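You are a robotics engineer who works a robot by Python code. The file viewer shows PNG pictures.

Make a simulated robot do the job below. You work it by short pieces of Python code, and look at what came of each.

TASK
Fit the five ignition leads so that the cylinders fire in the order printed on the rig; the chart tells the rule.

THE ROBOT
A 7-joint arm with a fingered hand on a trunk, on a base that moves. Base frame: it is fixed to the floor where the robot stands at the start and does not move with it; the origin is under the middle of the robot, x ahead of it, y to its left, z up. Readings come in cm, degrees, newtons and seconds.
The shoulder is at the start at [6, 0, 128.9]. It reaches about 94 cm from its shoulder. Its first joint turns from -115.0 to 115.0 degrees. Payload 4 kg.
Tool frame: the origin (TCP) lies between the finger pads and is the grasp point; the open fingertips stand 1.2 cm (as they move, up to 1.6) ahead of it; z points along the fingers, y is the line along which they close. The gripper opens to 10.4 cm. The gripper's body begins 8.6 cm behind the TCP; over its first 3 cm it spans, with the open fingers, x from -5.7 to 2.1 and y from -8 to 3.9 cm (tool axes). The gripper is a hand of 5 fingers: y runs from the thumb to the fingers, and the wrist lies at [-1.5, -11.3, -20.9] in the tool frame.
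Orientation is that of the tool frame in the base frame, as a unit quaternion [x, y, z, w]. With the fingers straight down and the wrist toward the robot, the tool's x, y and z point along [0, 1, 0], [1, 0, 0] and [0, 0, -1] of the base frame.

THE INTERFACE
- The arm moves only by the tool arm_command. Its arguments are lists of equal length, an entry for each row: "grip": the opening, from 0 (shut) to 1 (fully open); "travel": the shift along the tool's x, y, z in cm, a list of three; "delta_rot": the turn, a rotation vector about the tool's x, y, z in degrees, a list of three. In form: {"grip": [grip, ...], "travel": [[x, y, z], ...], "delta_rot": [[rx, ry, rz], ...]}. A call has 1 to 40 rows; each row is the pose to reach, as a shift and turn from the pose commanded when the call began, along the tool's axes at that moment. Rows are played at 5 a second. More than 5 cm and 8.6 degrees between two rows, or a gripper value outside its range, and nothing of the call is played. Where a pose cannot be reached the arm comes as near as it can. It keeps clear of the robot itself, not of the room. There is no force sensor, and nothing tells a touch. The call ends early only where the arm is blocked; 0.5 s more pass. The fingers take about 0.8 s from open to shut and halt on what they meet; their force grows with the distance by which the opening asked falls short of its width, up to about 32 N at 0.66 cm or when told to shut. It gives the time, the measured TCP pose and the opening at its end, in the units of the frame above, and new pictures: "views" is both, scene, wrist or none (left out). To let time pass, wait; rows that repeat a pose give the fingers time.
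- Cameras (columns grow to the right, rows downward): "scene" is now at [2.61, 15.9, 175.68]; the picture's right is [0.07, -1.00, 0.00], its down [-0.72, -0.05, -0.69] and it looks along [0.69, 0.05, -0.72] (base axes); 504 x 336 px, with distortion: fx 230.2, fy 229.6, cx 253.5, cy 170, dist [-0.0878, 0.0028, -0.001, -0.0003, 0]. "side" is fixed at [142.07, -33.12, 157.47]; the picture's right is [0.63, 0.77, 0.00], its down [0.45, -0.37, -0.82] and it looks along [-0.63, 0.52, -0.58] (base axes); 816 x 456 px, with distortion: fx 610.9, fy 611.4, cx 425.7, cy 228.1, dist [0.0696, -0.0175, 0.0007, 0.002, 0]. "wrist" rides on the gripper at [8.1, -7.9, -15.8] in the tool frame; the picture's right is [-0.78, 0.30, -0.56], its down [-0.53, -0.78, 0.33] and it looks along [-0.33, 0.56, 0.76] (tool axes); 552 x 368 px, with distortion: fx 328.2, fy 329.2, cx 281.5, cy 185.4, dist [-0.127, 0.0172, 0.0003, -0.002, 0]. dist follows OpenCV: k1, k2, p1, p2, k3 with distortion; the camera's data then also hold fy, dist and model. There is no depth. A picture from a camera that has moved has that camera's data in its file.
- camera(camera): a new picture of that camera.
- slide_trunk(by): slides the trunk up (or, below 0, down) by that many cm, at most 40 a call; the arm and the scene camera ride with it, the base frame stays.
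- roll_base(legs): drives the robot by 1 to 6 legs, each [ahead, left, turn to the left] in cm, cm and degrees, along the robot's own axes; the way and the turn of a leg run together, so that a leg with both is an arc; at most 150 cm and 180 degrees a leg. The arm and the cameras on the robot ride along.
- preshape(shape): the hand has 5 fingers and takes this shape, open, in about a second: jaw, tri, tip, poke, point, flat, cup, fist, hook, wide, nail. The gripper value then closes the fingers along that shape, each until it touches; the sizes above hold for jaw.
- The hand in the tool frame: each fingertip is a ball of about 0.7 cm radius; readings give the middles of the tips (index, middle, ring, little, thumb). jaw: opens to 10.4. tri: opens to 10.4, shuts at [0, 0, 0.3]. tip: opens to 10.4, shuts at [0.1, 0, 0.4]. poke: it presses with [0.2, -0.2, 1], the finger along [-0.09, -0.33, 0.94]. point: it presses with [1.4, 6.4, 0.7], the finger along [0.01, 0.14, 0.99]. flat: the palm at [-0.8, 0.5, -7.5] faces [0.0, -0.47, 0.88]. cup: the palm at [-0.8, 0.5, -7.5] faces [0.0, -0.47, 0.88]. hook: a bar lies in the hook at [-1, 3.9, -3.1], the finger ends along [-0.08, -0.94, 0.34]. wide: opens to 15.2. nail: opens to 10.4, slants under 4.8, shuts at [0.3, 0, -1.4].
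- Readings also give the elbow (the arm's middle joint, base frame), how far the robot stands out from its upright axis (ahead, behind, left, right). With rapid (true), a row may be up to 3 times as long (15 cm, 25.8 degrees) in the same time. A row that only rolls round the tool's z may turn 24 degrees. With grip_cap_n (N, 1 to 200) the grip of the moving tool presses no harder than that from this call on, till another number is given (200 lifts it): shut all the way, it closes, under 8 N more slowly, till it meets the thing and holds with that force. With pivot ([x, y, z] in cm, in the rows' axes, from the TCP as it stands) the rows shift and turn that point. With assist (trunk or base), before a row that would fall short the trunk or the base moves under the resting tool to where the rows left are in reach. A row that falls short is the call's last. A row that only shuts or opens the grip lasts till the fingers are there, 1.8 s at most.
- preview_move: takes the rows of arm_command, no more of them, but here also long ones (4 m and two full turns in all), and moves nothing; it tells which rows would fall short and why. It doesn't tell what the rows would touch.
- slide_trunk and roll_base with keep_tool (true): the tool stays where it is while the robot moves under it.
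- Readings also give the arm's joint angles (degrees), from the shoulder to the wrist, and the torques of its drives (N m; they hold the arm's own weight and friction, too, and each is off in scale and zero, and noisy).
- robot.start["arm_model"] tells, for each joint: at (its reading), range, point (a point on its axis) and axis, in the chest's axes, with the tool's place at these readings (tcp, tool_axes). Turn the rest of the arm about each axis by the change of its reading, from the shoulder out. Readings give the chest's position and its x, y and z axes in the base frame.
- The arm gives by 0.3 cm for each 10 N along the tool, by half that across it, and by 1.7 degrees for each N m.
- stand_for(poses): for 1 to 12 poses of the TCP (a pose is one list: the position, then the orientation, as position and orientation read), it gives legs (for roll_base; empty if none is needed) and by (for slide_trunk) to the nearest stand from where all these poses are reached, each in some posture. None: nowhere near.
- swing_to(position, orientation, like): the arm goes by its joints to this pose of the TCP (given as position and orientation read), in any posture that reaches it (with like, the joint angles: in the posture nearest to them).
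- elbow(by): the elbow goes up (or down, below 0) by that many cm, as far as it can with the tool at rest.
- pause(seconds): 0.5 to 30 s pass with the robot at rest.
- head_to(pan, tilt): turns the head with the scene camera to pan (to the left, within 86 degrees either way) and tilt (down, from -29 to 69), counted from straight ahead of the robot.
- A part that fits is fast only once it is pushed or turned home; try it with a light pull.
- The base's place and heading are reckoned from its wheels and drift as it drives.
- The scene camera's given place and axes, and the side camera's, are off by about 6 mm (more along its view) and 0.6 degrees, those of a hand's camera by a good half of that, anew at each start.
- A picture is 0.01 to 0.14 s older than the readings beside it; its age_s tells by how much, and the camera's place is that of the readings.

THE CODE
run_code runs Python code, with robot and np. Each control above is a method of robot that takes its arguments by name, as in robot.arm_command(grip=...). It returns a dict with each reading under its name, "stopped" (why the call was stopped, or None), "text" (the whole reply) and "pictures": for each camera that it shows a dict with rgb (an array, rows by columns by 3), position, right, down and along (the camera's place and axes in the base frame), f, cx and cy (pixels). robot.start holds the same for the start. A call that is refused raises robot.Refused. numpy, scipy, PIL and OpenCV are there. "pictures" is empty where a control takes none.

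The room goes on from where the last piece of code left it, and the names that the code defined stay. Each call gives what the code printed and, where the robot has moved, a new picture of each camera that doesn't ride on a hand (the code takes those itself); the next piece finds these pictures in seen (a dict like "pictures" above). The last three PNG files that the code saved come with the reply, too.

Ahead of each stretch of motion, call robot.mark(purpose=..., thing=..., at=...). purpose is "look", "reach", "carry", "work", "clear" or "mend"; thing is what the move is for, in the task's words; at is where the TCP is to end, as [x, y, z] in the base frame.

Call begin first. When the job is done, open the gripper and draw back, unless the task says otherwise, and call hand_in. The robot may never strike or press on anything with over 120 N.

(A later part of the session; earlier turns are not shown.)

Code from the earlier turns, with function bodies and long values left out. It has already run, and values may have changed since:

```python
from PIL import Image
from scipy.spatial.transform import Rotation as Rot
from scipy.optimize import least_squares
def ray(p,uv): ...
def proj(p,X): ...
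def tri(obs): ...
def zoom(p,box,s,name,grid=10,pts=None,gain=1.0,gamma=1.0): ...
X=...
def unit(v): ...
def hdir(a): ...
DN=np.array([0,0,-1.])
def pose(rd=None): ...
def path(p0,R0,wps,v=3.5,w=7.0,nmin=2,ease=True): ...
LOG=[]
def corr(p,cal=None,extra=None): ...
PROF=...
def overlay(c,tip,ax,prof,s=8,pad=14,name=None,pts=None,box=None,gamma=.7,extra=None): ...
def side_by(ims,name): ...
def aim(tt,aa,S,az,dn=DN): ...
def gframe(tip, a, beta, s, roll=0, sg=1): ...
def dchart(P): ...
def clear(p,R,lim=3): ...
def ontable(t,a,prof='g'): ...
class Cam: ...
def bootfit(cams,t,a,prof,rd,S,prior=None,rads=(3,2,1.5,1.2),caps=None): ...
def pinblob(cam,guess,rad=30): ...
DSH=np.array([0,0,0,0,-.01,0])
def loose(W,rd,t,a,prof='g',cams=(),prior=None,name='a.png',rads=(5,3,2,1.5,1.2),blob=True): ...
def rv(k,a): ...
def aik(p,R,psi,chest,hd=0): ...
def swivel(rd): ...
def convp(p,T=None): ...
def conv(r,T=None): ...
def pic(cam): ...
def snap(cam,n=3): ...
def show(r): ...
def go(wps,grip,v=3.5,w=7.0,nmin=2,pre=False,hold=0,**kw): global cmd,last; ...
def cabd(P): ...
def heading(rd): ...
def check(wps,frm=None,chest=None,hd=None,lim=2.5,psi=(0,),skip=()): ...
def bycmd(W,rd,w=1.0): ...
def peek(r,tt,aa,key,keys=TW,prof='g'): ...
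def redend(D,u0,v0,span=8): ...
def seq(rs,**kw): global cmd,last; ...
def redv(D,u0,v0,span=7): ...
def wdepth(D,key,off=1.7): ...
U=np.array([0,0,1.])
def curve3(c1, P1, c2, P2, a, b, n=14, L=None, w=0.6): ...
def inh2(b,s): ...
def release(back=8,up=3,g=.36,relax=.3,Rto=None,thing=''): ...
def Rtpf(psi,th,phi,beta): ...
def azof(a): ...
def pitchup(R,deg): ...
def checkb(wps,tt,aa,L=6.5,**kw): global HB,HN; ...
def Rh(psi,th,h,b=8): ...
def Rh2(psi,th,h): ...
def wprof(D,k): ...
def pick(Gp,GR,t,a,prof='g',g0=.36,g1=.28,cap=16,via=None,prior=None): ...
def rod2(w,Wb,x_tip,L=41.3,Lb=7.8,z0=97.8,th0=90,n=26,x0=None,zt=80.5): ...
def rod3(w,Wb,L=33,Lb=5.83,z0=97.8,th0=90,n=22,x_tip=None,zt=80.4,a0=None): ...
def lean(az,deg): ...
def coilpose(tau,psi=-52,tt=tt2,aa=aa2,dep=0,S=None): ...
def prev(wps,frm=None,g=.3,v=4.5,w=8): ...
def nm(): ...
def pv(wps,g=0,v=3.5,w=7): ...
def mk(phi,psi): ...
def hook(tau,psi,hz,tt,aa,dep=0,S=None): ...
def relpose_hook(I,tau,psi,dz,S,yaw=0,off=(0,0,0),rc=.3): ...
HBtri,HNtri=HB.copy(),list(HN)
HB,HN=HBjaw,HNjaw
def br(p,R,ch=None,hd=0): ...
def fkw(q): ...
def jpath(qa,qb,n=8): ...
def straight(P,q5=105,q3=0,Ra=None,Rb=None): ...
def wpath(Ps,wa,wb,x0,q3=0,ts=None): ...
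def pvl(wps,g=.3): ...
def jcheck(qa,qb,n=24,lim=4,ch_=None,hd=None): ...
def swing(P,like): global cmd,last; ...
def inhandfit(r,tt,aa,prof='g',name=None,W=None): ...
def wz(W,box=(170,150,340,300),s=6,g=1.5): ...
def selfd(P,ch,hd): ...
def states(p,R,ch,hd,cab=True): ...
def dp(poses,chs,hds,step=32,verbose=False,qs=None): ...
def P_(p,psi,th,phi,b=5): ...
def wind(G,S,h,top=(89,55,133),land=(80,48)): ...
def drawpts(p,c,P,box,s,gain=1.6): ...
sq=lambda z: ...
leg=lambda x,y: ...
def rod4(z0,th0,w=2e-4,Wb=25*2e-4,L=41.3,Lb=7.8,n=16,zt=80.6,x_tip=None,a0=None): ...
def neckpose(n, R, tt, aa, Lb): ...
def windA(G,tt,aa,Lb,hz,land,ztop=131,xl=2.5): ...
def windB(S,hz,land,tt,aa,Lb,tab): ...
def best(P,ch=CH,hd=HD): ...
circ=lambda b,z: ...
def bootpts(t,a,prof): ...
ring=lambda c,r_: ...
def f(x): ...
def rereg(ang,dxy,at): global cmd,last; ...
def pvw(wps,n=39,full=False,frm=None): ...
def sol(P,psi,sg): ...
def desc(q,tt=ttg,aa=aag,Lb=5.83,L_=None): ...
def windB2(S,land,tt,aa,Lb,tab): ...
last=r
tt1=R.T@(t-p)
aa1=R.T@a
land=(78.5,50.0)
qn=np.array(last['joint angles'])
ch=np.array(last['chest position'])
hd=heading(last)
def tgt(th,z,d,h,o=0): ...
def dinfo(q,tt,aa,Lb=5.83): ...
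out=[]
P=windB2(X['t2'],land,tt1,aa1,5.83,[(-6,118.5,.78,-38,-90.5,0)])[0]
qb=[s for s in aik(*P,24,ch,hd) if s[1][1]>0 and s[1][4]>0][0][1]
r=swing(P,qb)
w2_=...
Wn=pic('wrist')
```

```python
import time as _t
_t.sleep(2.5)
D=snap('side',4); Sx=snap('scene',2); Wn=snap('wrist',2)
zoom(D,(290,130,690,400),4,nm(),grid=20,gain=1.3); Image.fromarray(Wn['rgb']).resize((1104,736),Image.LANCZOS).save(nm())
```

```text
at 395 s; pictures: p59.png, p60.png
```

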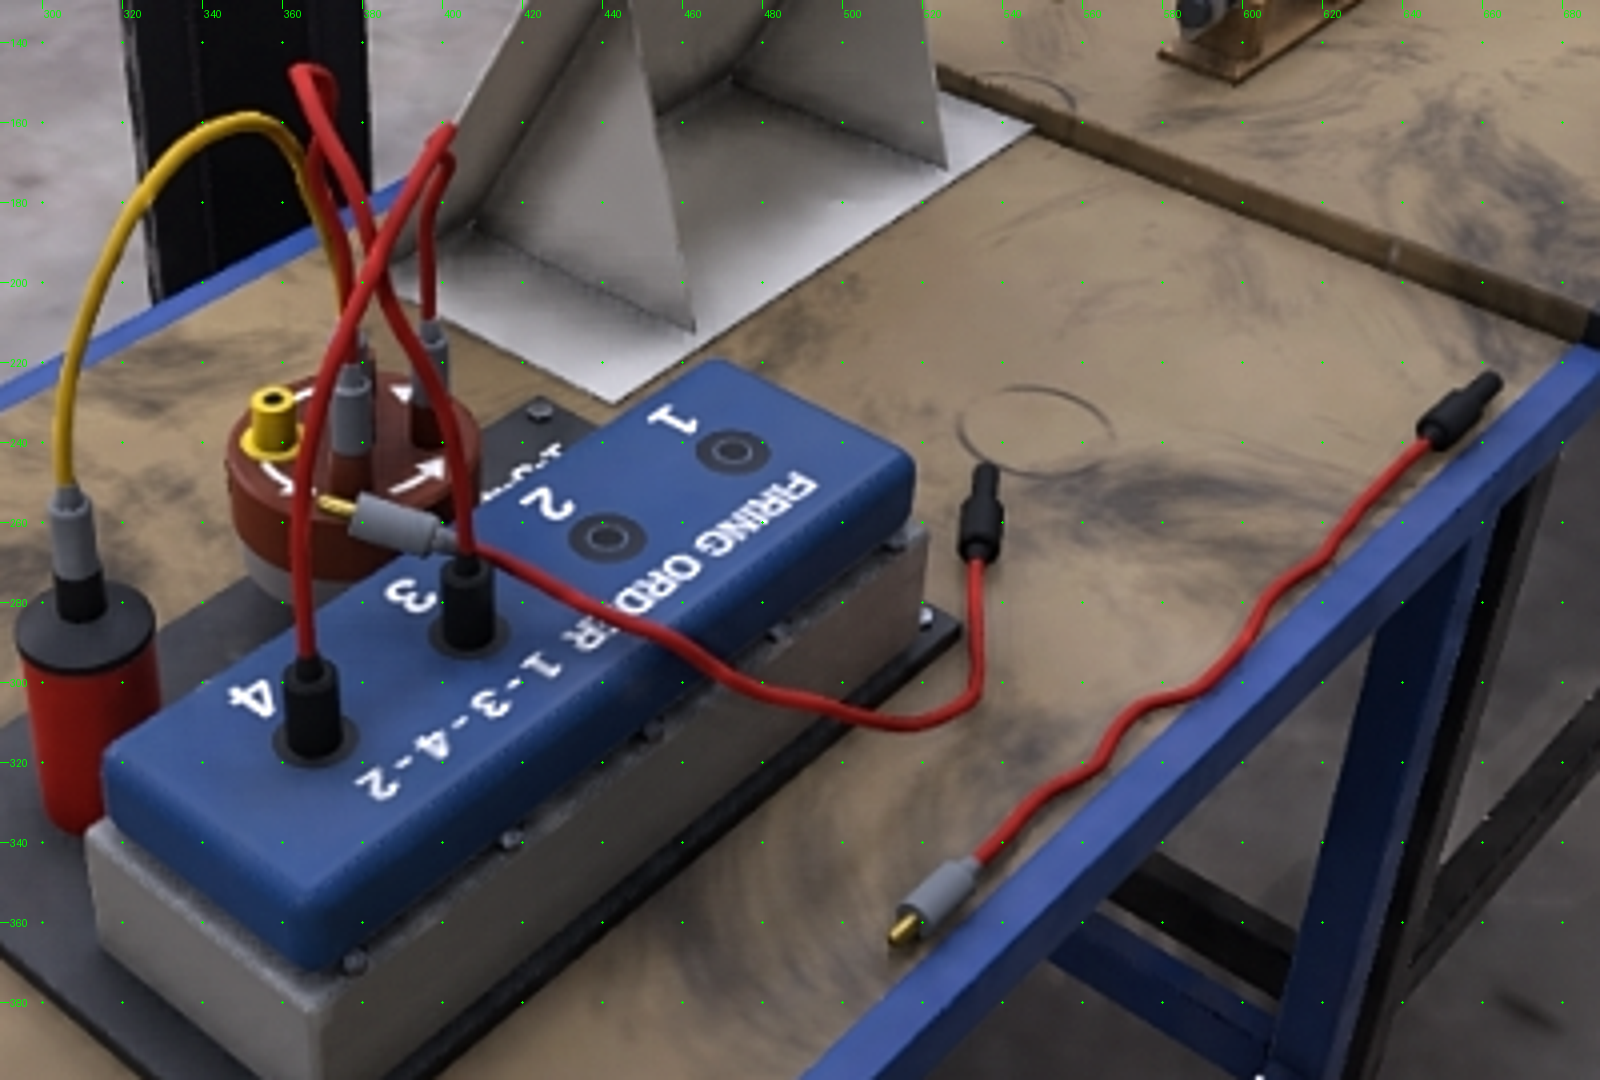

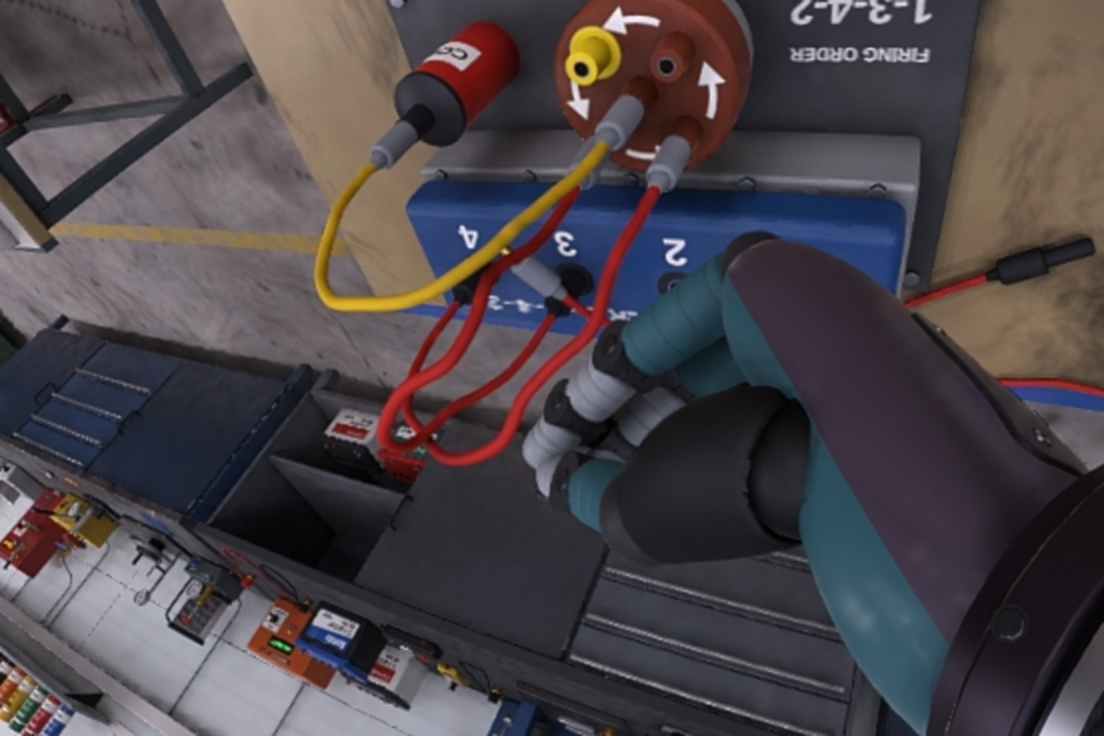

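```python
for r_ in LOG:
    if 'fingertips' in r_ and r_['gripper_width']<2.2:
        f_=np.array(r_['fingertips']); p_,R_=pose(r_)
        print(r_['t'],r_['shape'],p_.round(0).astype(int).tolist(),'x',int(round(np.degrees(np.arcsin(-R_[2,0])))),'y',int(round(np.degrees(np.arcsin(-R_[2,1])))),'h',int(azof(R_[:,2])),'i',f_[0].tolist(),'m',f_[1].tolist(),'r',f_[2].tolist() if r_['shape']=='jaw' else '','t',f_[4].tolist())
```

```text
x 65 y 6 h -14 i [0.32, -0.5, 0.12] m [-0.84, -0.4, -4.68] r  t [-0.75, -0.1, 0.05]
35.2 tri [63, 30, 89] x -10 y -10 h 51 i [0.94, 1.46, 0.35] m [-0.86, 1.43, 0.34] r  t [0.02, -1.25, 0.32]
39.1 tri [68, 21, 99] x 55 y 1 h -14 i [0.81, 1.2, 0.27] m [-0.82, 1.36, 0.31] r  t [0.17, -1.16, 0.31]
43.6 tri [68, 21, 98] x 50 y 10 h -21 i [0.79, 0.82, 0.33] m [-0.91, 1.36, 0.4] r  t [0.3, -0.87, 0.17]
47.4 tri [68, 21, 98] x 50 y 10 h -21 i [0.82, 0.9, 0.43] m [-0.93, 1.34, 0.37] r  t [0.21, -0.93, 0.28]
65.6 tri [61, 36, 83] x -15 y 21 h 130 i [0.98, 1.19, 0.39] m [-0.88, 1.18, 0.25] r  t [0.01, -1.31, 0.29]
71.6 tri [68, 21, 99] x 87 y 0 h -31 i [0.94, 1.04, 0.23] m [-0.62, 1.18, 0.36] r  t [-0.09, -1.27, 0.22]
76.0 tri [68, 21, 97] x 85 y -5 h -31 i [0.79, 1.31, 0.45] m [-1.18, 0.93, 0.28] r  t [0.43, -1.19, 0.32]
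81.4 tri [68, 21, 97] x 87 y -2 h -31 i [1.48, 0.71, 0.55] m [-0.54, 0.85, 0.39] r  t [-0.45, -1.07, 0.25]
86.4 tri [53, 25, 82] x -3 y 0 h 97 i [0.97, 0.92, 0.59] m [-0.96, 0.67, 0.42] r  t [-0.45, -1.27, 0.33]
94.7 tri [50, 29, 82] x 32 y 0 h -35 i [0.84, 1.25, 0.45] m [-0.79, 1.21, 0.41] r  t [-0.03, -1.5, 0.32]
97.8 tri [68, 21, 98] x 88 y 0 h -7 i [0.87, 1.15, 0.43] m [-0.86, 1.24, 0.42] r  t [0.09, -1.5, 0.26]
99.2 tri [68, 21, 97] x 87 y 2 h -7 i [0.87, 1.15, 0.43] m [-0.86, 1.24, 0.42] r  t [0.09, -1.5, 0.26]
101.0 tri [68, 21, 96] x 87 y 2 h -7 i [0.87, 1.15, 0.43] m [-0.86, 1.24, 0.42] r  t [-0.12, -1.45, 0.25]
102.7 tri [68, 21, 95] x 87 y 2 h -7 i [0.76, 1.09, 0.47] m [-0.88, 1.14, 0.41] r  t [-0.3, -1.6, 0.3]
104.5 tri [68, 21, 94] x 87 y 2 h -7 i [0.76, 1.09, 0.47] m [-0.87, 1.1, 0.3] r  t [-0.59, -1.46, 0.19]
106.0 tri [68, 21, 95] x 86 y 2 h -8 i [0.83, 0.96, 0.36] m [-0.97, 1.23, 0.43] r  t [0.1, -1.47, 0.31]
121.4 tri [56, -3, 85] x 56 y 5 h 33 i [0.94, 1.54, 0.42] m [-0.82, 1.4, 0.35] r  t [0.0, -1.83, 0.18]
125.2 tri [83, 4, 100] x 82 y 0 h 40 i [0.87, 1.42, 0.34] m [-0.82, 1.4, 0.35] r  t [0.1, -1.82, 0.27]
126.5 tri [83, 5, 98] x 80 y 0 h 40 i [0.87, 1.42, 0.34] m [-0.82, 1.4, 0.35] r  t [0.1, -1.82, 0.27]
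128.5 tri [83, 5, 96] x 81 y 0 h 40 i [0.87, 1.42, 0.34] m [-0.82, 1.4, 0.35] r  t [-0.02, -1.83, 0.33]
130.3 tri [83, 4, 94] x 81 y 0 h 40 i [0.73, 1.46, 0.28] m [-0.88, 1.29, 0.36] r  t [-0.29, -1.74, 0.1]
133.3 tri [83, 4, 96] x 80 y 0 h 40 i [0.81, 1.33, 0.4] m [-0.83, 1.26, 0.28] r  t [0.0, -1.65, 0.31]
135.0 tri [83, 5, 94] x 81 y 0 h 40 i [0.64, 1.28, 0.44] m [-0.83, 1.26, 0.28] r  t [-0.54, -1.67, 0.21]
136.6 tri [83, 4, 95] x 80 y 0 h 39 i [0.96, 1.32, 0.5] m [-0.81, 1.27, 0.38] r  t [-0.14, -1.69, 0.33]
147.6 tri [46, 26, 81] x -4 y 0 h 96 i [0.85, 1.29, 0.47] m [-0.79, 1.28, 0.44] r  t [0.06, -1.48, 0.32]
152.8 tri [69, 16, 99] x 85 y 0 h 6 i [0.93, 1.25, 0.42] m [-0.98, 0.57, 0.2] r  t [0.06, -1.2, 0.21]
161.5 tri [48, 26, 84] x 33 y 0 h -77 i [0.93, 1.05, 0.42] m [-0.95, 0.14, 0.02] r  t [0.12, -0.96, 0.21]
170.7 tri [48, 27, 81] x -7 y 0 h 108 i [0.87, 1.16, 0.29] m [-0.87, 1.24, 0.37] r  t [-0.03, -1.46, 0.16]
176.0 tri [69, 16, 99] x 83 y 0 h 0 i [0.89, 1.28, 0.31] m [-0.85, 1.17, 0.44] r  t [-0.03, -1.46, 0.16]
179.9 tri [69, 16, 97] x 87 y 2 h 0 i [0.89, 1.28, 0.31] m [-0.86, 1.18, 0.26] r  t [0.05, -1.39, 0.22]
182.5 tri [69, 16, 96] x 88 y 2 h 0 i [0.79, 1.25, 0.36] m [-0.72, 1.19, 0.32] r  t [-0.09, -1.41, 0.24]
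184.2 tri [69, 16, 95] x 87 y 1 h 1 i [0.68, 1.2, 0.32] m [-1.04, 1.19, 0.31] r  t [-0.33, -1.39, 0.17]
185.6 tri [69, 16, 95] x 86 y 2 h 1 i [0.94, 1.24, 0.4] m [-0.9, 1.16, 0.27] r  t [0.02, -1.32, 0.14]
194.7 tri [61, -15, 84] x 35 y 29 h 6 i [0.95, 1.26, 0.44] m [-0.92, 1.37, 0.38] r  t [-0.05, -1.62, 0.29]
198.9 tri [81, 13, 100] x 78 y -4 h 42 i [0.93, 1.16, 0.5] m [-0.92, 1.37, 0.38] r  t [-0.05, -1.62, 0.29]
200.9 tri [81, 13, 97] x 77 y -4 h 42 i [0.84, 1.22, 0.42] m [-0.88, 1.27, 0.43] r  t [-0.1, -1.79, 0.34]
202.9 tri [81, 13, 94] x 78 y -5 h 42 i [0.72, 1.19, 0.42] m [-1.01, 1.27, 0.27] r  t [-0.59, -1.7, 0.23]
204.6 tri [82, 13, 95] x 76 y -4 h 42 i [0.83, 1.26, 0.39] m [-0.9, 1.41, 0.33] r  t [0.06, -1.75, 0.26]
214.8 tri [44, 18, 81] x -8 y 0 h 97 i [0.75, 1.36, 0.41] m [-0.94, 1.39, 0.38] r  t [-0.05, -1.3, 0.24]
220.6 tri [66, 18, 98] x 85 y 0 h 0 i [0.96, 0.49, 0.38] m [-1.03, 0.34, 0.31] r  t [0.06, -0.02, 0.21]
227.8 tri [52, 24, 81] x -2 y 0 h 111 i [0.81, 1.17, 0.36] m [-0.93, 1.25, 0.3] r  t [0.08, -1.43, 0.15]
231.9 tri [57, 22, 97] x 35 y -54 h 4 i [0.81, 1.17, 0.36] m [-0.79, 1.09, 0.34] r  t [0.08, -1.43, 0.15]
240.8 tri [66, 17, 98] x 76 y -14 h -5 i [0.85, 1.16, 0.28] m [-0.84, 1.09, 0.32] r  t [0.01, -1.53, 0.22]
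259.5 tri [50, 25, 84] x 25 y 0 h -75 i [1.07, 1.23, 0.49] m [-0.97, -0.18, -0.1] r  t [-0.12, -1.05, 0.3]
275.4 tri [68, -10, 82] x 3 y 15 h 35 i [0.88, 1.21, 0.26] m [-0.85, 1.27, 0.38] r  t [-0.01, -1.3, 0.27]
280.0 tri [68, 4, 97] x 43 y 47 h 40 i [0.76, 0.45, 0.29] m [-0.91, 0.51, 0.06] r  t [-0.09, -0.18, -0.06]
291.6 jaw [62, -13, 81] x -5 y 0 h -68 i [0.54, 1.39, 0.32] m [-1.01, 1.34, 0.33] r [-2.68, 0.89, 0.1] t [0.1, -1.29, 0.3]
296.3 jaw [68, 4, 97] x 33 y 57 h 25 i [0.54, 1.39, 0.32] m [-1.01, 1.34, 0.33] r [-2.68, 0.89, 0.1] t [0.12, -1.3, 0.33]
298.2 jaw [69, 3, 96] x 58 y 31 h 27 i [0.54, 1.39, 0.32] m [-1.09, 1.35, 0.43] r [-2.74, 0.89, 0.14] t [0.01, -1.14, 0.2]
300.6 jaw [69, 2, 96] x 88 y 2 h 28 i [0.47, 1.27, 0.37] m [-1.09, 1.35, 0.43] r [-2.74, 1.02, 0.17] t [-0.13, -1.25, 0.25]
302.0 jaw [69, 2, 95] x 89 y 1 h 28 i [0.71, 1.32, 0.38] m [-1.09, 1.35, 0.43] r [-2.88, 1.15, 0.2] t [-0.47, -1.22, 0.26]
305.3 jaw [69, 2, 96] x 88 y 2 h 28 i [0.55, 1.43, 0.45] m [-1.09, 1.54, 0.41] r [-2.87, 0.92, 0.09] t [0.04, -1.2, 0.29]
307.1 jaw [69, 2, 95] x 89 y 1 h 28 i [0.52, 1.43, 0.4] m [-1.07, 1.44, 0.51] r [-2.87, 0.92, 0.09] t [-0.57, -1.14, 0.37]
308.7 jaw [69, 2, 96] x 88 y 2 h 28 i [0.6, 1.42, 0.57] m [-1.07, 1.44, 0.51] r [-2.69, 0.64, 0.1] t [-0.1, -1.27, 0.33]
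320.8 jaw [58, 21, 84] x 61 y -5 h -43 i [0.61, 1.06, 0.43] m [-1.05, 1.13, 0.43] r [-2.72, 0.63, 0.09] t [0.02, -1.26, 0.3]
324.3 jaw [58, 20, 83] x 61 y -5 h -43 i [0.59, 1.37, 0.41] m [-1.17, 1.47, 0.39] r [-2.85, 1.09, 0.06] t [-0.01, -1.16, 0.31]
328.5 jaw [66, 18, 98] x 80 y -2 h 3 i [0.7, 1.43, 0.52] m [-1.17, 1.47, 0.39] r [-2.78, 0.98, 0.11] t [0.04, -0.97, 0.24]
329.4 jaw [66, 18, 97] x 77 y 1 h 2 i [0.7, 1.43, 0.52] m [-1.17, 1.47, 0.39] r [-2.78, 0.98, 0.11] t [0.1, -0.91, 0.23]
330.3 jaw [66, 18, 97] x 75 y 3 h 2 i [0.7, 1.43, 0.52] m [-1.17, 1.47, 0.39] r [-2.78, 0.98, 0.11] t [0.1, -0.91, 0.23]
332.1 jaw [66, 18, 96] x 75 y 2 h 2 i [0.63, 1.24, 0.49] m [-1.24, 1.45, 0.42] r [-2.71, 0.94, 0.11] t [0.02, -0.99, 0.31]
333.3 jaw [65, 18, 96] x 75 y 2 h 2 i [0.63, 1.24, 0.49] m [-1.24, 1.45, 0.42] r [-2.71, 0.87, 0.13] t [0.02, -0.99, 0.31]
336.2 jaw [66, 18, 96] x 74 y 3 h 2 i [0.64, 1.61, 0.45] m [-1.06, 1.45, 0.43] r [-2.76, 1.04, 0.19] t [-0.01, -1.17, 0.27]
338.1 jaw [66, 18, 95] x 75 y 2 h 2 i [0.55, 1.37, 0.31] m [-1.06, 1.45, 0.43] r [-2.76, 1.04, 0.19] t [-0.72, -1.14, 0.22]
341.3 jaw [66, 18, 97] x 78 y -1 h 3 i [0.5, 1.32, 0.45] m [-1.24, 0.98, 0.44] r [-2.73, 0.69, 0.12] t [0.04, -1.39, 0.23]
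343.1 jaw [66, 18, 96] x 79 y -2 h 3 i [0.38, 1.17, 0.42] m [-1.17, 1.11, 0.47] r [-2.86, 0.7, 0.09] t [-0.23, -1.33, 0.25]
344.6 jaw [66, 18, 96] x 78 y -1 h 3 i [0.66, 1.17, 0.58] m [-1.05, 0.98, 0.49] r [-2.81, 0.76, -0.01] t [0.04, -1.38, 0.32]
365.1 jaw [87, 66, 82] x -5 y 0 h 98 i [0.59, 1.22, 0.41] m [-1.12, 1.21, 0.35] r [-2.68, 0.73, 0.02] t [0.12, -1.44, 0.27]
373.2 jaw [76, 50, 133] x -85 y 0 h -26 i [0.59, 1.22, 0.41] m [-1.14, 1.25, 0.56] r [-2.68, 0.73, 0.02] t [0.12, -1.44, 0.27]
385.1 jaw [76, 50, 133] x -85 y 0 h -26 i [0.62, 1.19, 0.4] m [-1.1, 1.09, 0.62] r [-2.66, 0.59, 0.05] t [0.07, -1.46, 0.31]
391.9 jaw [70, 35, 128] x -58 y 32 h -28 i [0.62, 1.19, 0.4] m [-1.1, 1.09, 0.62] r [-2.66, 0.59, 0.05] t [0.09, -1.46, 0.33]
395.0 jaw [64, 25, 118] x -6 y 84 h -42 i [0.53, 0.65, 0.41] m [-1.02, 0.18, 0.32] r [-2.76, 0.4, 0.05] t [0.01, -0.1, 0.15]
at 395 s; pictures: none, as the robot has not moved
```

```python
def fitpic(r_,W_=None,prof='g',s0=2.8):
    W_=r_['pictures']['wrist'] if W_ is None else W_; p,R=pose(r_); f_=np.array(r_['fingertips']); m_=(f_[0]+f_[1])/4+f_[4]/2; res=[]
    for pit in (-8,4,14):
      for z0 in (.2,.6):
        aa_=np.array([np.cos(np.radians(pit)),0,np.sin(np.radians(pit))]); tt_=np.array([0,m_[1],z0])+s0*aa_; c=Cam(corr(W_)); t_=p+R@tt_; a_=R@aa_
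        if prof=='g':
            b=pinblob(c,c.pr(t_-.75*a_),40)
            if b is not None: d=ray(c.c,b); t_=c.p+d*((t_-.75*a_-c.p)@d)+.75*a_
        def prior(t,a):
            t_=R.T@(t-p);a_=R.T@a; off=t_-((t_-m_)@a_)*a_-m_; return np.r_[off[1]/.05,(a_[1]-.03)/.06]
        t,a,q=bootfit([c],t_,a_,prof,r_,{},prior,rads=(4,3,2,1.5,1.2,1.2)); res.append((q[0][0]*q[0][1]**2,t,a,c,q))
    _,t,a,c,q=max(res,key=lambda o:o[0]); t_=R.T@(t-p); a_=R.T@a; s=t_[0]/a_[0]
    print(r_['t'],t_.round(2),'pitch',np.degrees(np.arctan2(a_[2],a_[0])).round(1),'yaw',np.degrees(np.arcsin(a_[1])).round(1),'at0',(t_-s*a_).round(2),q,'px',c.pr(t).round(1),c.pr(t-4.8*a).round(1)); return t_,a_,overlay(c.out(),t,a,PROF[prof],s=4,pad=25,pts=c.pts)
ims=[]
for r_ in LOG:
    if r_['t'] in (291.6,296.3,298.2,324.3,328.5,365.1,373.2,391.9) and 'wrist' in r_['pictures']: ims.append(fitpic(r_)[2])
side_by(ims[-3:],nm())
for zt in (80.6,92.8):
    for xt in (12,16,20,24,28,32,36):
        P,M,N,a=rod4(97.8,90,zt=zt,x_tip=xt,Wb=15*2e-4,Lb=5.83); print(zt,xt,'M',round(M,3),'N',round(N,4),'H',round(-.2*(P[-1,0]-xt),4),'end',round(np.degrees(a[-1])),P[-1].round(1))
```

```text
291.6 [2.75 0.25 0.84] pitch 6.8 yaw 4.3 at0 [0.   0.04 0.52] [(73, 0.93)] px [239.6 212.6] [304.6 253.5]
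296.3 [2.81 0.22 0.5 ] pitch 6.1 yaw 3.4 at0 [0.   0.05 0.2 ] [(85, 0.92)] px [241.  213.3] [306.5 254.2]
298.2 [ 2.56 -0.11  0.09] pitch -9.4 yaw -4.8 at0 [0.   0.11 0.52] [(51, 0.8)] px [245.9 216.2] [302.6 251.3]
324.3 [3.04 0.23 1.29] pitch 16.7 yaw 1.5 at0 [0.   0.14 0.38] [(80, 0.89)] px [228.9 215.4] [301.  249.3]
328.5 [2.98 0.45 1.62] pitch 15.3 yaw 3.0 at0 [0.   0.29 0.8 ] [(76, 0.84)] px [229.5 213.6] [298.6 249. ]
365.1 [2.82 0.07 0.33] pitch 3.5 yaw 3.6 at0 [ 0.   -0.11  0.16] [(72, 0.94)] px [240.  215.5] [304.7 257.5]
373.2 [2.7  0.06 1.51] pitch 7.5 yaw 3.2 at0 [ 0.   -0.1   1.15] [(44, 0.98)] px [237.2 218.2] [301.7 256.6]
391.9 [2.53 0.06 0.72] pitch 2.8 yaw 4.6 at0 [ 0.   -0.14  0.6 ] [(63, 0.97)] px [238.1 216.9] [300.8 259.4]
80.6 12 M 0.107 N 0.007 H -0.003 end -124 [12.  80.6]
80.6 16 M 0.103 N 0.0066 H -0.0031 end -112 [16.  80.6]
80.6 20 M 0.104 N 0.006 H -0.0032 end -99 [20.  80.6]
80.6 24 M 0.112 N 0.0051 H -0.003 end -86 [24.  80.6]
80.6 28 M 0.127 N 0.004 H -0.0023 end -72 [28.  80.6]
80.6 32 M 0.156 N 0.0021 H -0.0005 end -58 [32.  80.6]
80.6 36 M 0.188 N -0.0 H 0.0028 end -43 [36.  82.3]
92.8 12 M 0.029 N 0.0101 H -0.0049 end -129 [12.  92.7]
92.8 16 M 0.023 N 0.0088 H -0.0056 end -113 [16.  92.8]
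92.8 20 M 0.024 N 0.0077 H -0.0058 end -98 [20.  92.8]
92.8 24 M 0.031 N 0.0068 H -0.0058 end -85 [24.  92.8]
92.8 28 M 0.044 N 0.0059 H -0.0054 end -71 [28.  92.8]
92.8 32 M 0.062 N 0.0051 H -0.0048 end -58 [32.  92.8]
92.8 36 M 0.09 N 0.0041 H -0.0034 end -43 [36.  92.8]
at 395 s; pictures: p61.png
```

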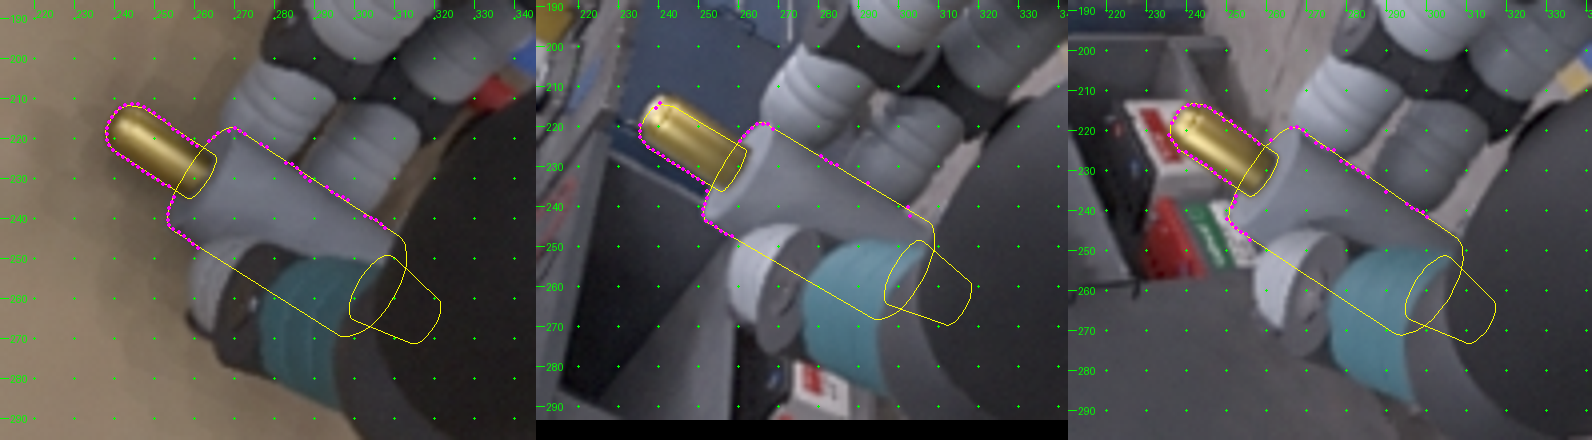

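```python
Wn=snap('wrist',4); cW=corr(Wn); D=snap('side',4); cD=corr(D,None,DSH)
pts=proj(cW,np.array([X['t2'],X['tY'],X['w2'],X['w3'],X['coil']+[0,0,4.3],X['t4']+[0,0,4.3],X['tC']+[0,0,4.3]])); print(pts.round(1))
zoom(Wn,(270,10,360,100),12,nm(),grid=5,gain=1.2,pts=pts); zoom(Wn,(170,50,380,180),7,nm(),grid=10,gain=1.3,pts=pts); zoom(Wn,(440,100,552,170),12,nm(),grid=5,gain=1.3)
```

```text
[[332.8  34.4]
 [290.6  36.3]
 [340.3 145.7]
 [288.  140.7]
 [186.7  84.6]
 [327.8  95.7]
 [302.3  74.8]]
at 395 s; pictures: p62.png, p63.png, p64.png
```

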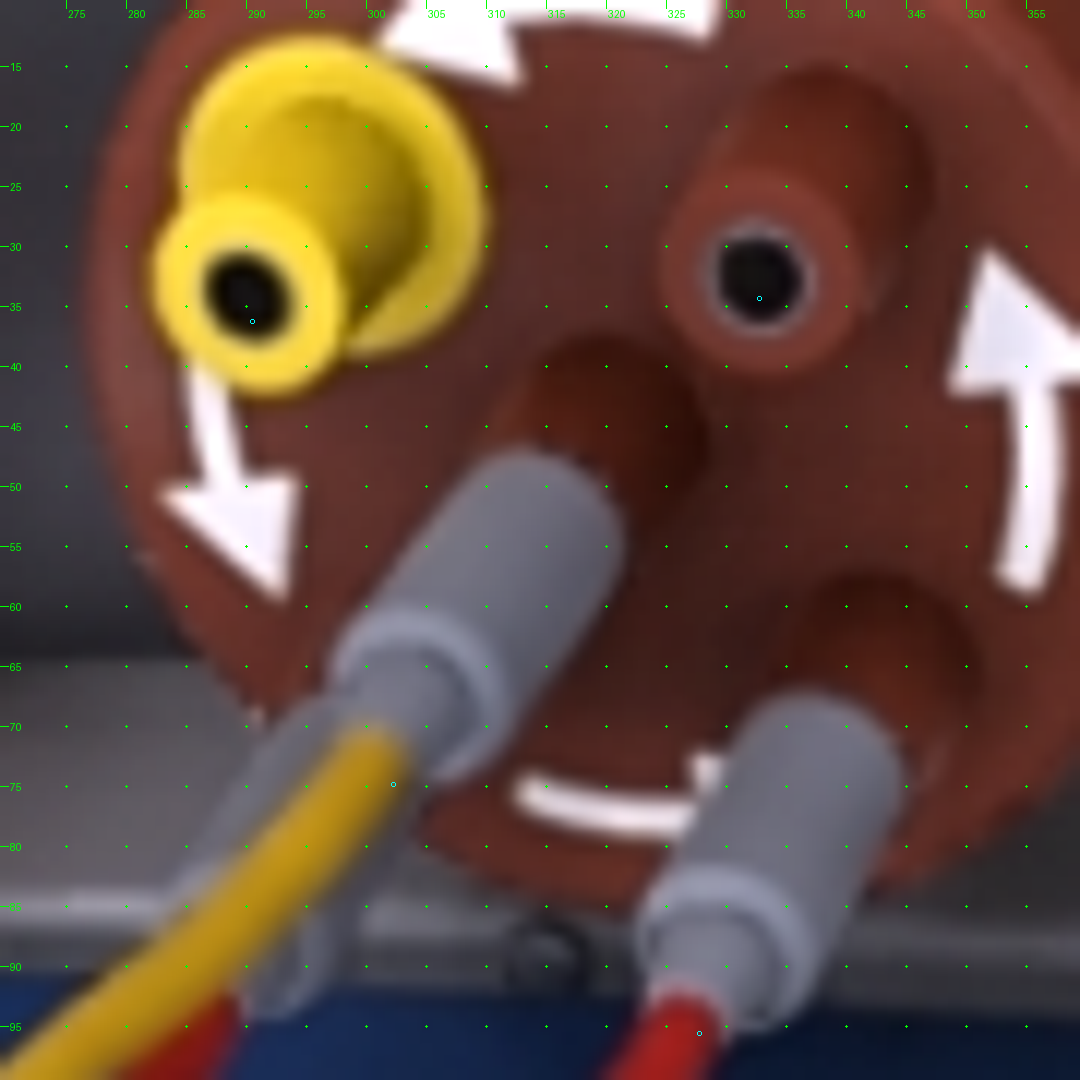

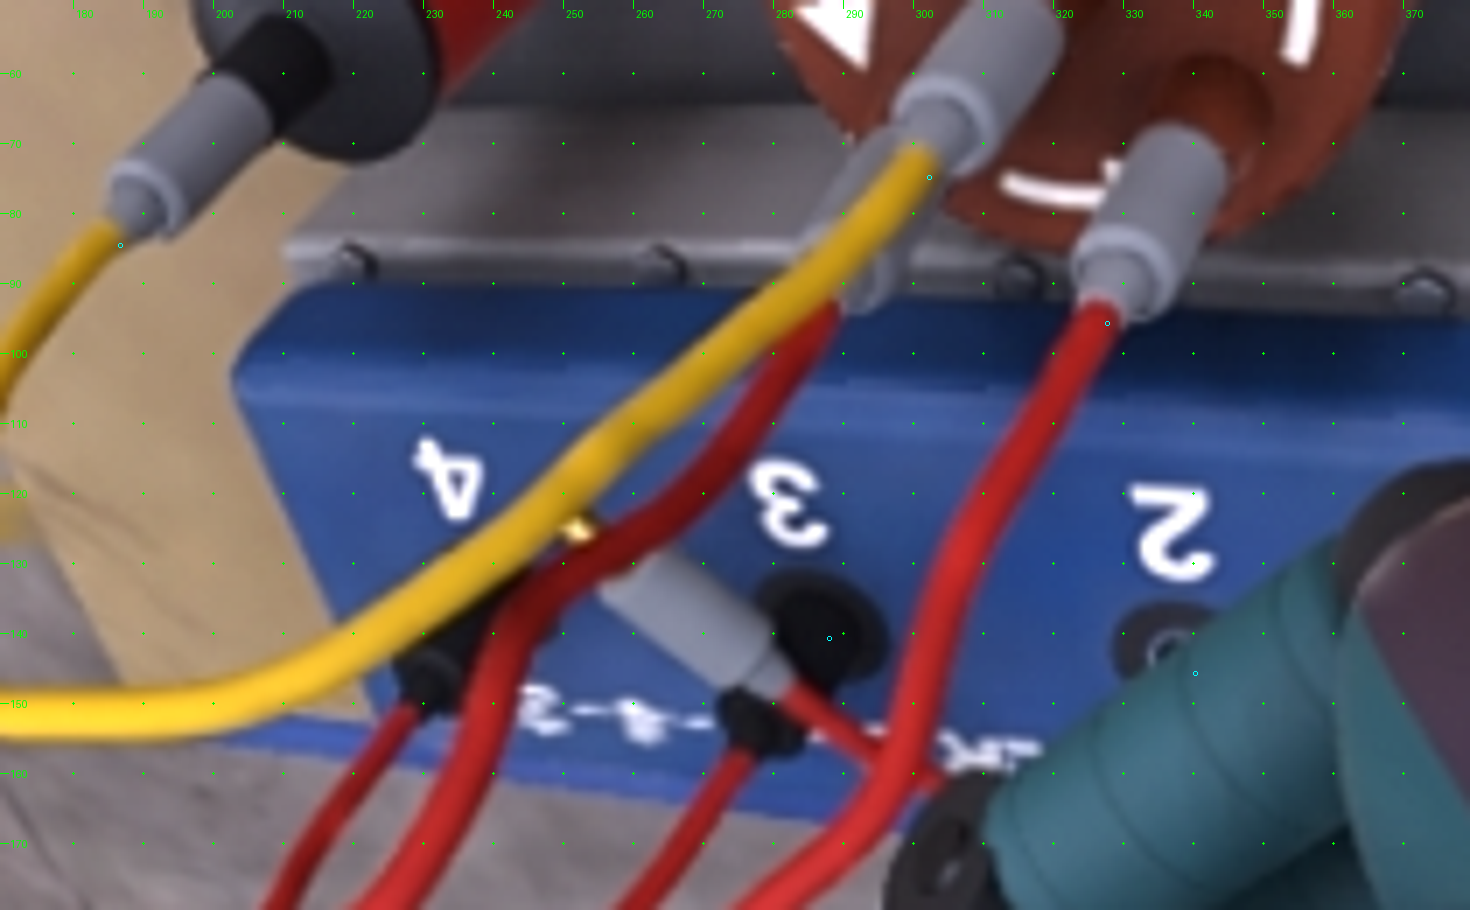

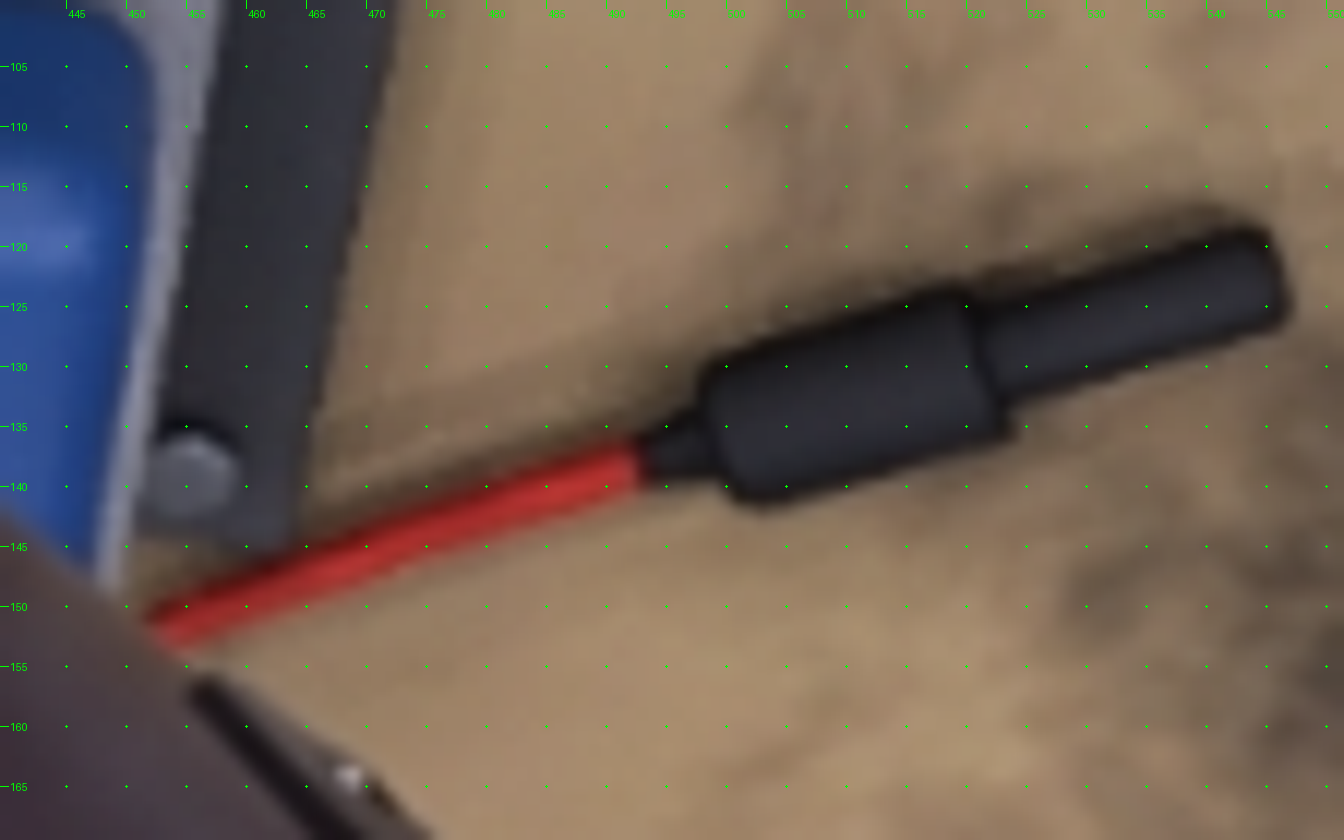

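```python
P3=np.array([X['t2'],X['tY'],X['w2'],X['w3'],X['coil']+[0,0,4.3],X['t4']+[0,0,4.3],X['tC']+[0,0,4.3]]); ob=np.array([(332.8,32.8),(290.3,34.2),(338,143.2),(286.5,139),(184.8,83),(326.5,94.3),(300.7,73)]); wt=np.array([1,1,.6,.5,.4,.4,.4])[:,None]
at=np.array([70,20.,0])
def f(x):
    Qz=Rot.from_euler('z',x[0],degrees=True).as_matrix(); Pm=(P3-at-np.r_[x[1:3],x[3]])@Qz+at
    return np.r_[((proj(cW,Pm)-ob)*wt).ravel()/.5,x[0]/.4,x[3]/.1]
s=least_squares(f,np.zeros(4)); print(s.x.round(2),s.fun.round(1))
last['pictures']={}
T=rereg(s.x[0],s.x[1:3],at[:2]); Wn=convp({k:v for k,v in Wn.items() if k[0]!='_'},T); cW=corr(Wn)
tb,e=tri([(cD,np.array([535.7,246.5])),(cW,np.array([546,122.5]))]); nb,e2=tri([(cD,np.array([533.5,269.3])),(cW,np.array([492.5,138.3]))]); print(tb.round(2),nb.round(2),np.linalg.norm(tb-nb).round(2),e,e2)
tK,aK=loose(Wn,last,tb,unit(tb-nb),'b',cams=[D],prior=lambda t,a:ontable(t,a,'b'),name=nm(),rads=(3,2,1.5,1.2)); print(azof(aK))
tg,e=tri([(cD,np.array([369.5,255.])),(cW,np.array([250,123.5]))]); ng,e2=tri([(cD,np.array([404.5,265.5])),(cW,np.array([282,148.]))]); print(tg.round(1),ng.round(1),np.linalg.norm(tg-ng))
```

```text
[0.54 0.18 0.11 0.03] [-0.7 -0.3 -0.5  0.1  1.2  1.5  0.1  0.1  0.5 -0.8  0.4 -0.2  0.7 -0.
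  1.3  0.3]
[77.95 50.02 81.09] [82.85 43.88 81.14] 7.86 [array([-0.,  0.]), array([0., 0.])] [array([-0.3,  0.2]), array([0.3, 0.3])]
boot [78.   50.1  80.91] [-0.623  0.783 -0.003] [(79, 1.0), (51, 0.94)] table -0.32 | in tool [-31.58  34.36  -7.62] [-0.156 -0.029 -0.987] at x=0 [ -0.    40.25 192.21] s 202.4
128.5004288633703
[75.8 10.1 97.1] [80.4 13.8 95.8] 6.054514124083886
at 395 s; pictures: p65.png
```

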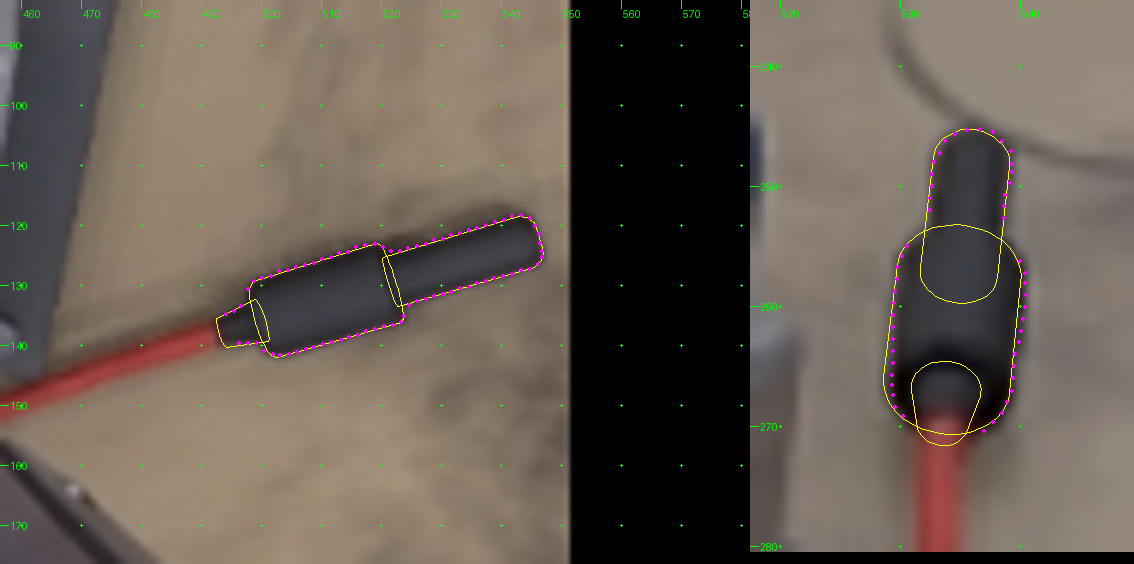

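```python
for th,zs_,ds in ((-75,(126,125),(6,10)),(-55,(124,122),(12,17)),(-30,(121,118),(17,22)),(0,(117,113),(20,24)),(30,(112,108),(22,25)),(60,(107,103),(23,26)),(80,(103,101),(24,26,28)),(90,(100.5,97),(24,26,28))):
    o=[]
    for z in zs_:
        for d in ds:
            P,M,N,a=rod4(z,th,x_tip=d,Wb=15*2e-4,Lb=5.83,zt=80.4); o.append(f"z{z} d{d}: M{M:.3f} N{N*1e3:.1f} H{-200*(P[-1,0]-d)*-1:.1f} e{np.degrees(a[-1]):.0f}")
    print(th,' | '.join(o))
```

```text
-75 z126 d6: M-0.013 N13.9 H0.1 e-102 | z126 d10: M0.026 N10.6 H1.8 e-65 | z125 d6: M-0.024 N14.1 H-0.3 e-111 | z125 d10: M0.040 N11.9 H2.7 e-54
-55 z124 d12: M0.002 N12.9 H1.0 e-99 | z124 d17: M0.042 N10.3 H2.6 e-60 | z122 d12: M-0.016 N13.6 H0.5 e-111 | z122 d17: M-0.012 N14.9 H2.3 e-95
-30 z121 d17: M0.079 N16.1 H6.3 e-39 | z121 d22: M0.050 N10.1 H2.7 e-70 | z118 d17: M0.005 N12.6 H1.3 e-109 | z118 d22: M0.008 N13.1 H2.9 e-92
0 z117 d20: M0.070 N8.7 H1.8 e-93 | z117 d24: M0.082 N7.5 H2.0 e-77 | z113 d20: M0.125 N15.2 H9.9 e-7 | z113 d24: M0.037 N10.9 H2.8 e-94
30 z112 d22: M0.102 N7.0 H2.0 e-92 | z112 d25: M0.110 N6.1 H1.9 e-82 | z108 d22: M0.068 N9.3 H2.5 e-103 | z108 d25: M0.070 N8.9 H2.9 e-93
60 z107 d23: M0.130 N5.1 H2.0 e-89 | z107 d26: M0.141 N4.1 H1.6 e-79 | z103 d23: M0.095 N7.3 H2.9 e-97 | z103 d26: M0.100 N6.7 H2.9 e-86
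80 z103 d24: M0.139 N4.0 H2.1 e-85 | z103 d26: M0.147 N3.3 H1.7 e-78 | z103 d28: M0.159 N2.4 H1.0 e-71 | z101 d24: M0.121 N5.1 H2.6 e-87 | z101 d26: M0.127 N4.6 H2.4 e-80 | z101 d28: M0.136 N3.9 H1.9 e-73
90 z100.5 d24: M0.137 N3.8 H2.2 e-83 | z100.5 d26: M0.145 N3.2 H1.8 e-77 | z100.5 d28: M0.156 N2.3 H1.1 e-70 | z97 d24: M0.107 N5.3 H3.1 e-86 | z97 d26: M0.113 N4.8 H2.9 e-80 | z97 d28: M0.122 N4.2 H2.5 e-73
at 395 s; pictures: none, as the robot has not moved
```

```python
HB,HN=HBtri,HNtri
ttk,aak=inh2(7,5.3); tK=np.array([77.97,50.05,81.24]); aK=hdir(128.5); GK=gframe(tK,aK,7,5.3)
ch=np.array(last['chest position']); hd=heading(last)
def NP(n,psi,th,ph,tt=None,aa=None,Lb=7.8,b=7): return neckpose(n,Rtpf(psi,th,ph,b),ttk if tt is None else tt,aak if aa is None else aa,Lb)
landC=np.array([53.3,27.3])
wL=[NP((82.9,44,84),127,-4,0),NP((83.3,44.5,91),112,-18,0),NP((84,45,102),101,-41,3),NP((84,45,116),98,-62,14),NP((83,43,130),95,-77,36),NP((81,36.5,138.5),95,-86,70)]
wH=[NP((73,31,141),95,-90,102),NP((59,28,139.5),95,-90,124),NP(np.r_[landC+[.3,0],132],-13,-90,21),NP(np.r_[landC+[1.2,-.2],127],-13,-87,22)]
def arch(S,land,h,tt,aa,tau=25,dz=1.0,off=2.0):
    e=S[:2]-land; Dd=np.linalg.norm(e); e=e/Dd; ps=azof(e); lf=np.array([-e[1],e[0]]); phf=h-ps+180; o=[]
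    for th,z,d,k,of in ((-74,126,.25,.12,.2),(-54,123.5,.48,.32,.5),(-28,119.5,.66,.56,.9),(0,114.5,.77,.77,1),(28,108.5,.82,.92,.8),(50,103.5,.85,1,.3)):
        o.append(NP(np.r_[land+e*d*Dd+lf*of*off,z],ps,th,22+(phf-22)*k,tt,aa))
    a=lean(ps,tau); o.append(aim(tt,aa,S+dz*U,h,dn=a)); return o
wR=arch(X['w2'],landC,-97,ttk,aak); wI=[aim(ttk,aak,X['w2']-1.8*U,-97),aim(ttk,aak,X['w2']-3.3*U,-97)]
pp,RR=path(*GK,wL+wH+wR+wI,7,11); poses=[GK]+list(zip(pp,RR))
b,tr=dp(poses,ch,hd,verbose=4); print(b)
for w_,f_ in ((wL,GK),(wH,wL[-1]),(wR,wH[-1]),(wI,wR[-1])): checkb(w_,ttk,aak,L=6.5,frm=f_,lim=4,psi=(0,30))
print(clear(*wR[-1]),clear(*wI[0]),clear(*wI[1]))
```

```text
0 [81. 46. 82.] [ -13   79    0   56 -124  -39   89] psi 0 m 40 c 5.6
4 [82. 47. 90.] [ -16   72  -10   57 -113  -51  107] psi 10 m 51 c 7.6
8 [ 84.  47. 102.] [ -12   66  -11   58 -102  -62  123] psi 10 m 49 c 11.0
12 [ 84.  46. 117.] [ -3  53   0  68 -91 -64 132] psi 0 m 40 c 15.7
16 [ 83.  44. 130.] [-15  37 -17  86 -60 -61 134] psi 10 m 38 c 15.0
20 [ 82.  40. 138.] [-41  28 -43  97 -32 -47 132] psi 20 m 40 c 15.9
24 [ 79.  34. 142.] [-59  22 -56 102  13 -30  98] psi 20 m 40 c 17.5
28 [ 70.  30. 143.] [ -88   50 -101  109   61  -10   83] psi 60 m 24 c 18.4
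32 [ 54.  28. 138.] [ -89   86 -120  130   68   14   93] psi 100 m 22 c 16.0
36 [ 60.  26. 129.] [ -84   92 -106  119   31   24  131] psi 100 m 28 c 10.5
40 [ 68.  25. 126.] [ -71   92 -102   92   12   49  132] psi 100 m 40 c 4.5
44 [ 73.  25. 122.] [-60  90 -90  70 -10  67 130] psi 90 m 42 c 3.0
48 [ 76.  25. 117.] [-51  88 -69  57 -40  79 124] psi 70 m 36 c 2.8
52 [ 78.  24. 111.] [-41  83 -39  57 -78  88 118] psi 40 m 27 c 3.4
56 [ 78.  23. 104.] [ -33   81  -19   64 -105   88  106] psi 20 m 27 c 2.7
60 [79. 22. 98.] [ -32   81  -18   69 -108   73   91] psi 20 m 42 c 2.2
64 [81. 22. 96.] [ -31   78  -19   66 -100   55   65] psi 20 m 60 c 2.9
65 [81. 22. 94.] [ -31   80  -19   65 -100   55   65] psi 20 m 60 c 2.7
17.1
23 rows, margin 37 {'table': (1.2, 'body1', 0), 'block': (1.1, 'heel', 0), 'chart': (3.3, 'arm', 0)}
15 rows, margin 14 {}
27 rows, margin 19 {'block': (0.9, 'stem0', 26), 'chart': (1.9, 'arm', 25)}
7 rows, margin 49 {'block': (-3.3, 'stem0', 6), 'chart': (2.1, 'arm', 0)}
{'block': (1.6, 'cam')} {'block': (1.9, 'idip')} {'block': (0.4, 'idip')}
at 395 s; pictures: none, as the robot has not moved
```

```python
def tabl(P,ch_,pss=(-40,-20,0,20,40,60,80)):
    S=states(*P,np.array(ch_,float),hd); o=[]
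    for ps in pss:
        c=[s for s in S if s[2]==ps and s[1][5]<0 and s[1][1]>0]
        o.append(f"{ps}:[{c[0][1][4]:.0f},{c[0][1][5]:.0f},{c[0][1][6]:.0f}]c{c[0][4]:.1f}" if c else f"{ps}:-")
    return ' '.join(o)
for dz in (0,8):
    print('trunk',dz)
    for nme,P in [('pick',GK),('hang',wH[-1])]+[(f'a{i}',P) for i,P in enumerate(wR)][1:]+[('in',wI[1])]: print(nme.ljust(5),tabl(P,ch+[0,0,dz]))
```

```text
trunk 0
pick  -40:- -20:[-151,-33,101]c5.5 0:[-124,-39,89]c5.6 20:[-102,-48,84]c3.5 40:[-84,-57,83]c3.0 60:[-67,-66,86]c2.2 80:[-51,-74,91]c-0.4
hang  -40:[55,-117,40]c18.8 -20:[66,-101,50]c18.8 0:[75,-84,56]c18.8 20:[82,-66,60]c18.8 40:[89,-47,62]c18.8 60:[98,-29,60]c18.6 80:[124,-12,41]c15.6
a1    -40:- -20:[79,-108,6]c10.1 0:[93,-94,7]c10.0 20:[107,-80,4]c9.3 40:[123,-67,-2]c8.0 60:[142,-56,-13]c6.2 80:[166,-50,-29]c6.0
a2    -40:- -20:[70,-118,-28]c7.8 0:[88,-107,-26]c8.1 20:[104,-96,-27]c8.4 40:[121,-86,-31]c8.0 60:[139,-78,-38]c5.7 80:[158,-72,-48]c3.1
a3    -40:- -20:[53,-118,-59]c4.7 0:[73,-110,-55]c4.3 20:[91,-101,-53]c4.6 40:[109,-92,-55]c4.2 60:[127,-84,-59]c3.2 80:[146,-77,-66]c1.6
a4    -40:[21,-116,-88]c2.3 -20:[42,-111,-79]c4.0 0:[61,-103,-72]c2.9 20:[79,-94,-69]c3.2 40:[96,-84,-69]c2.6 60:[114,-74,-71]c1.1 80:[134,-66,-77]c-1.9
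a5    -40:[18,-106,-101]c0.2 -20:[37,-101,-91]c1.5 0:[55,-93,-83]c2.2 20:[71,-83,-78]c2.2 40:[88,-72,-76]c1.2 60:[105,-61,-77]c-1.4 80:[125,-51,-83]c-2.9
a6    -40:[23,-98,-111]c-0.2 -20:[40,-92,-101]c1.1 0:[57,-84,-94]c1.9 20:[72,-73,-88]c2.2 40:[88,-62,-86]c1.3 60:[105,-51,-88]c-1.4 80:[126,-41,-95]c-3.2
in    -40:[34,-82,-133]c1.6 -20:[50,-75,-125]c2.9 0:[65,-66,-119]c2.8 20:[80,-55,-115]c2.7 40:[96,-45,-114]c2.2 60:[117,-35,-119]c0.3 80:[146,-27,-133]c-2.1
trunk 8
pick  -40:- -20:[-148,-33,96]c5.8 0:[-122,-38,87]c6.0 20:[-100,-45,83]c4.2 40:[-82,-53,82]c3.2 60:[-65,-60,85]c2.3 80:[-48,-67,90]c0.6
hang  -40:- -20:[65,-106,66]c13.1 0:[74,-88,73]c13.1 20:[81,-70,77]c13.1 40:[87,-52,79]c13.1 60:[96,-34,78]c12.7 80:[114,-16,67]c9.8
a1    -40:- -20:[79,-108,16]c9.7 0:[93,-93,17]c9.5 20:[108,-79,14]c8.9 40:[123,-66,7]c8.0 60:[143,-56,-4]c7.5 80:[167,-49,-20]c6.7
a2    -40:- -20:[72,-118,-21]c9.6 0:[90,-107,-19]c10.0 20:[106,-97,-20]c9.5 40:[123,-87,-25]c8.1 60:[141,-80,-32]c6.3 80:[160,-74,-41]c4.4
a3    -40:- -20:[54,-118,-55]c5.3 0:[74,-110,-51]c5.5 20:[93,-103,-50]c5.7 40:[111,-95,-52]c5.2 60:[129,-88,-56]c4.0 80:[148,-83,-62]c2.2
a4    -40:[21,-114,-84]c3.2 -20:[42,-110,-77]c3.7 0:[62,-104,-71]c3.5 20:[80,-96,-69]c3.7 40:[98,-88,-68]c3.0 60:[117,-80,-71]c1.4 80:[136,-73,-76]c-0.8
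a5    -40:[17,-105,-98]c0.7 -20:[37,-101,-89]c1.8 0:[55,-94,-82]c2.5 20:[73,-85,-78]c2.6 40:[90,-76,-77]c1.7 60:[108,-67,-78]c-0.5 80:[128,-59,-83]c-3.5
a6    -40:[21,-96,-107]c0.2 -20:[39,-91,-99]c1.5 0:[56,-84,-93]c2.2 20:[73,-75,-88]c2.4 40:[90,-66,-87]c1.8 60:[109,-56,-89]c-0.5 80:[130,-48,-95]c-3.6
in    -40:[32,-79,-130]c2.1 -20:[48,-74,-123]c3.3 0:[64,-66,-117]c3.2 20:[80,-58,-114]c3.2 40:[98,-49,-114]c2.6 60:[119,-40,-118]c0.9 80:[145,-33,-128]c-1.6
at 395 s; pictures: none, as the robot has not moved
```

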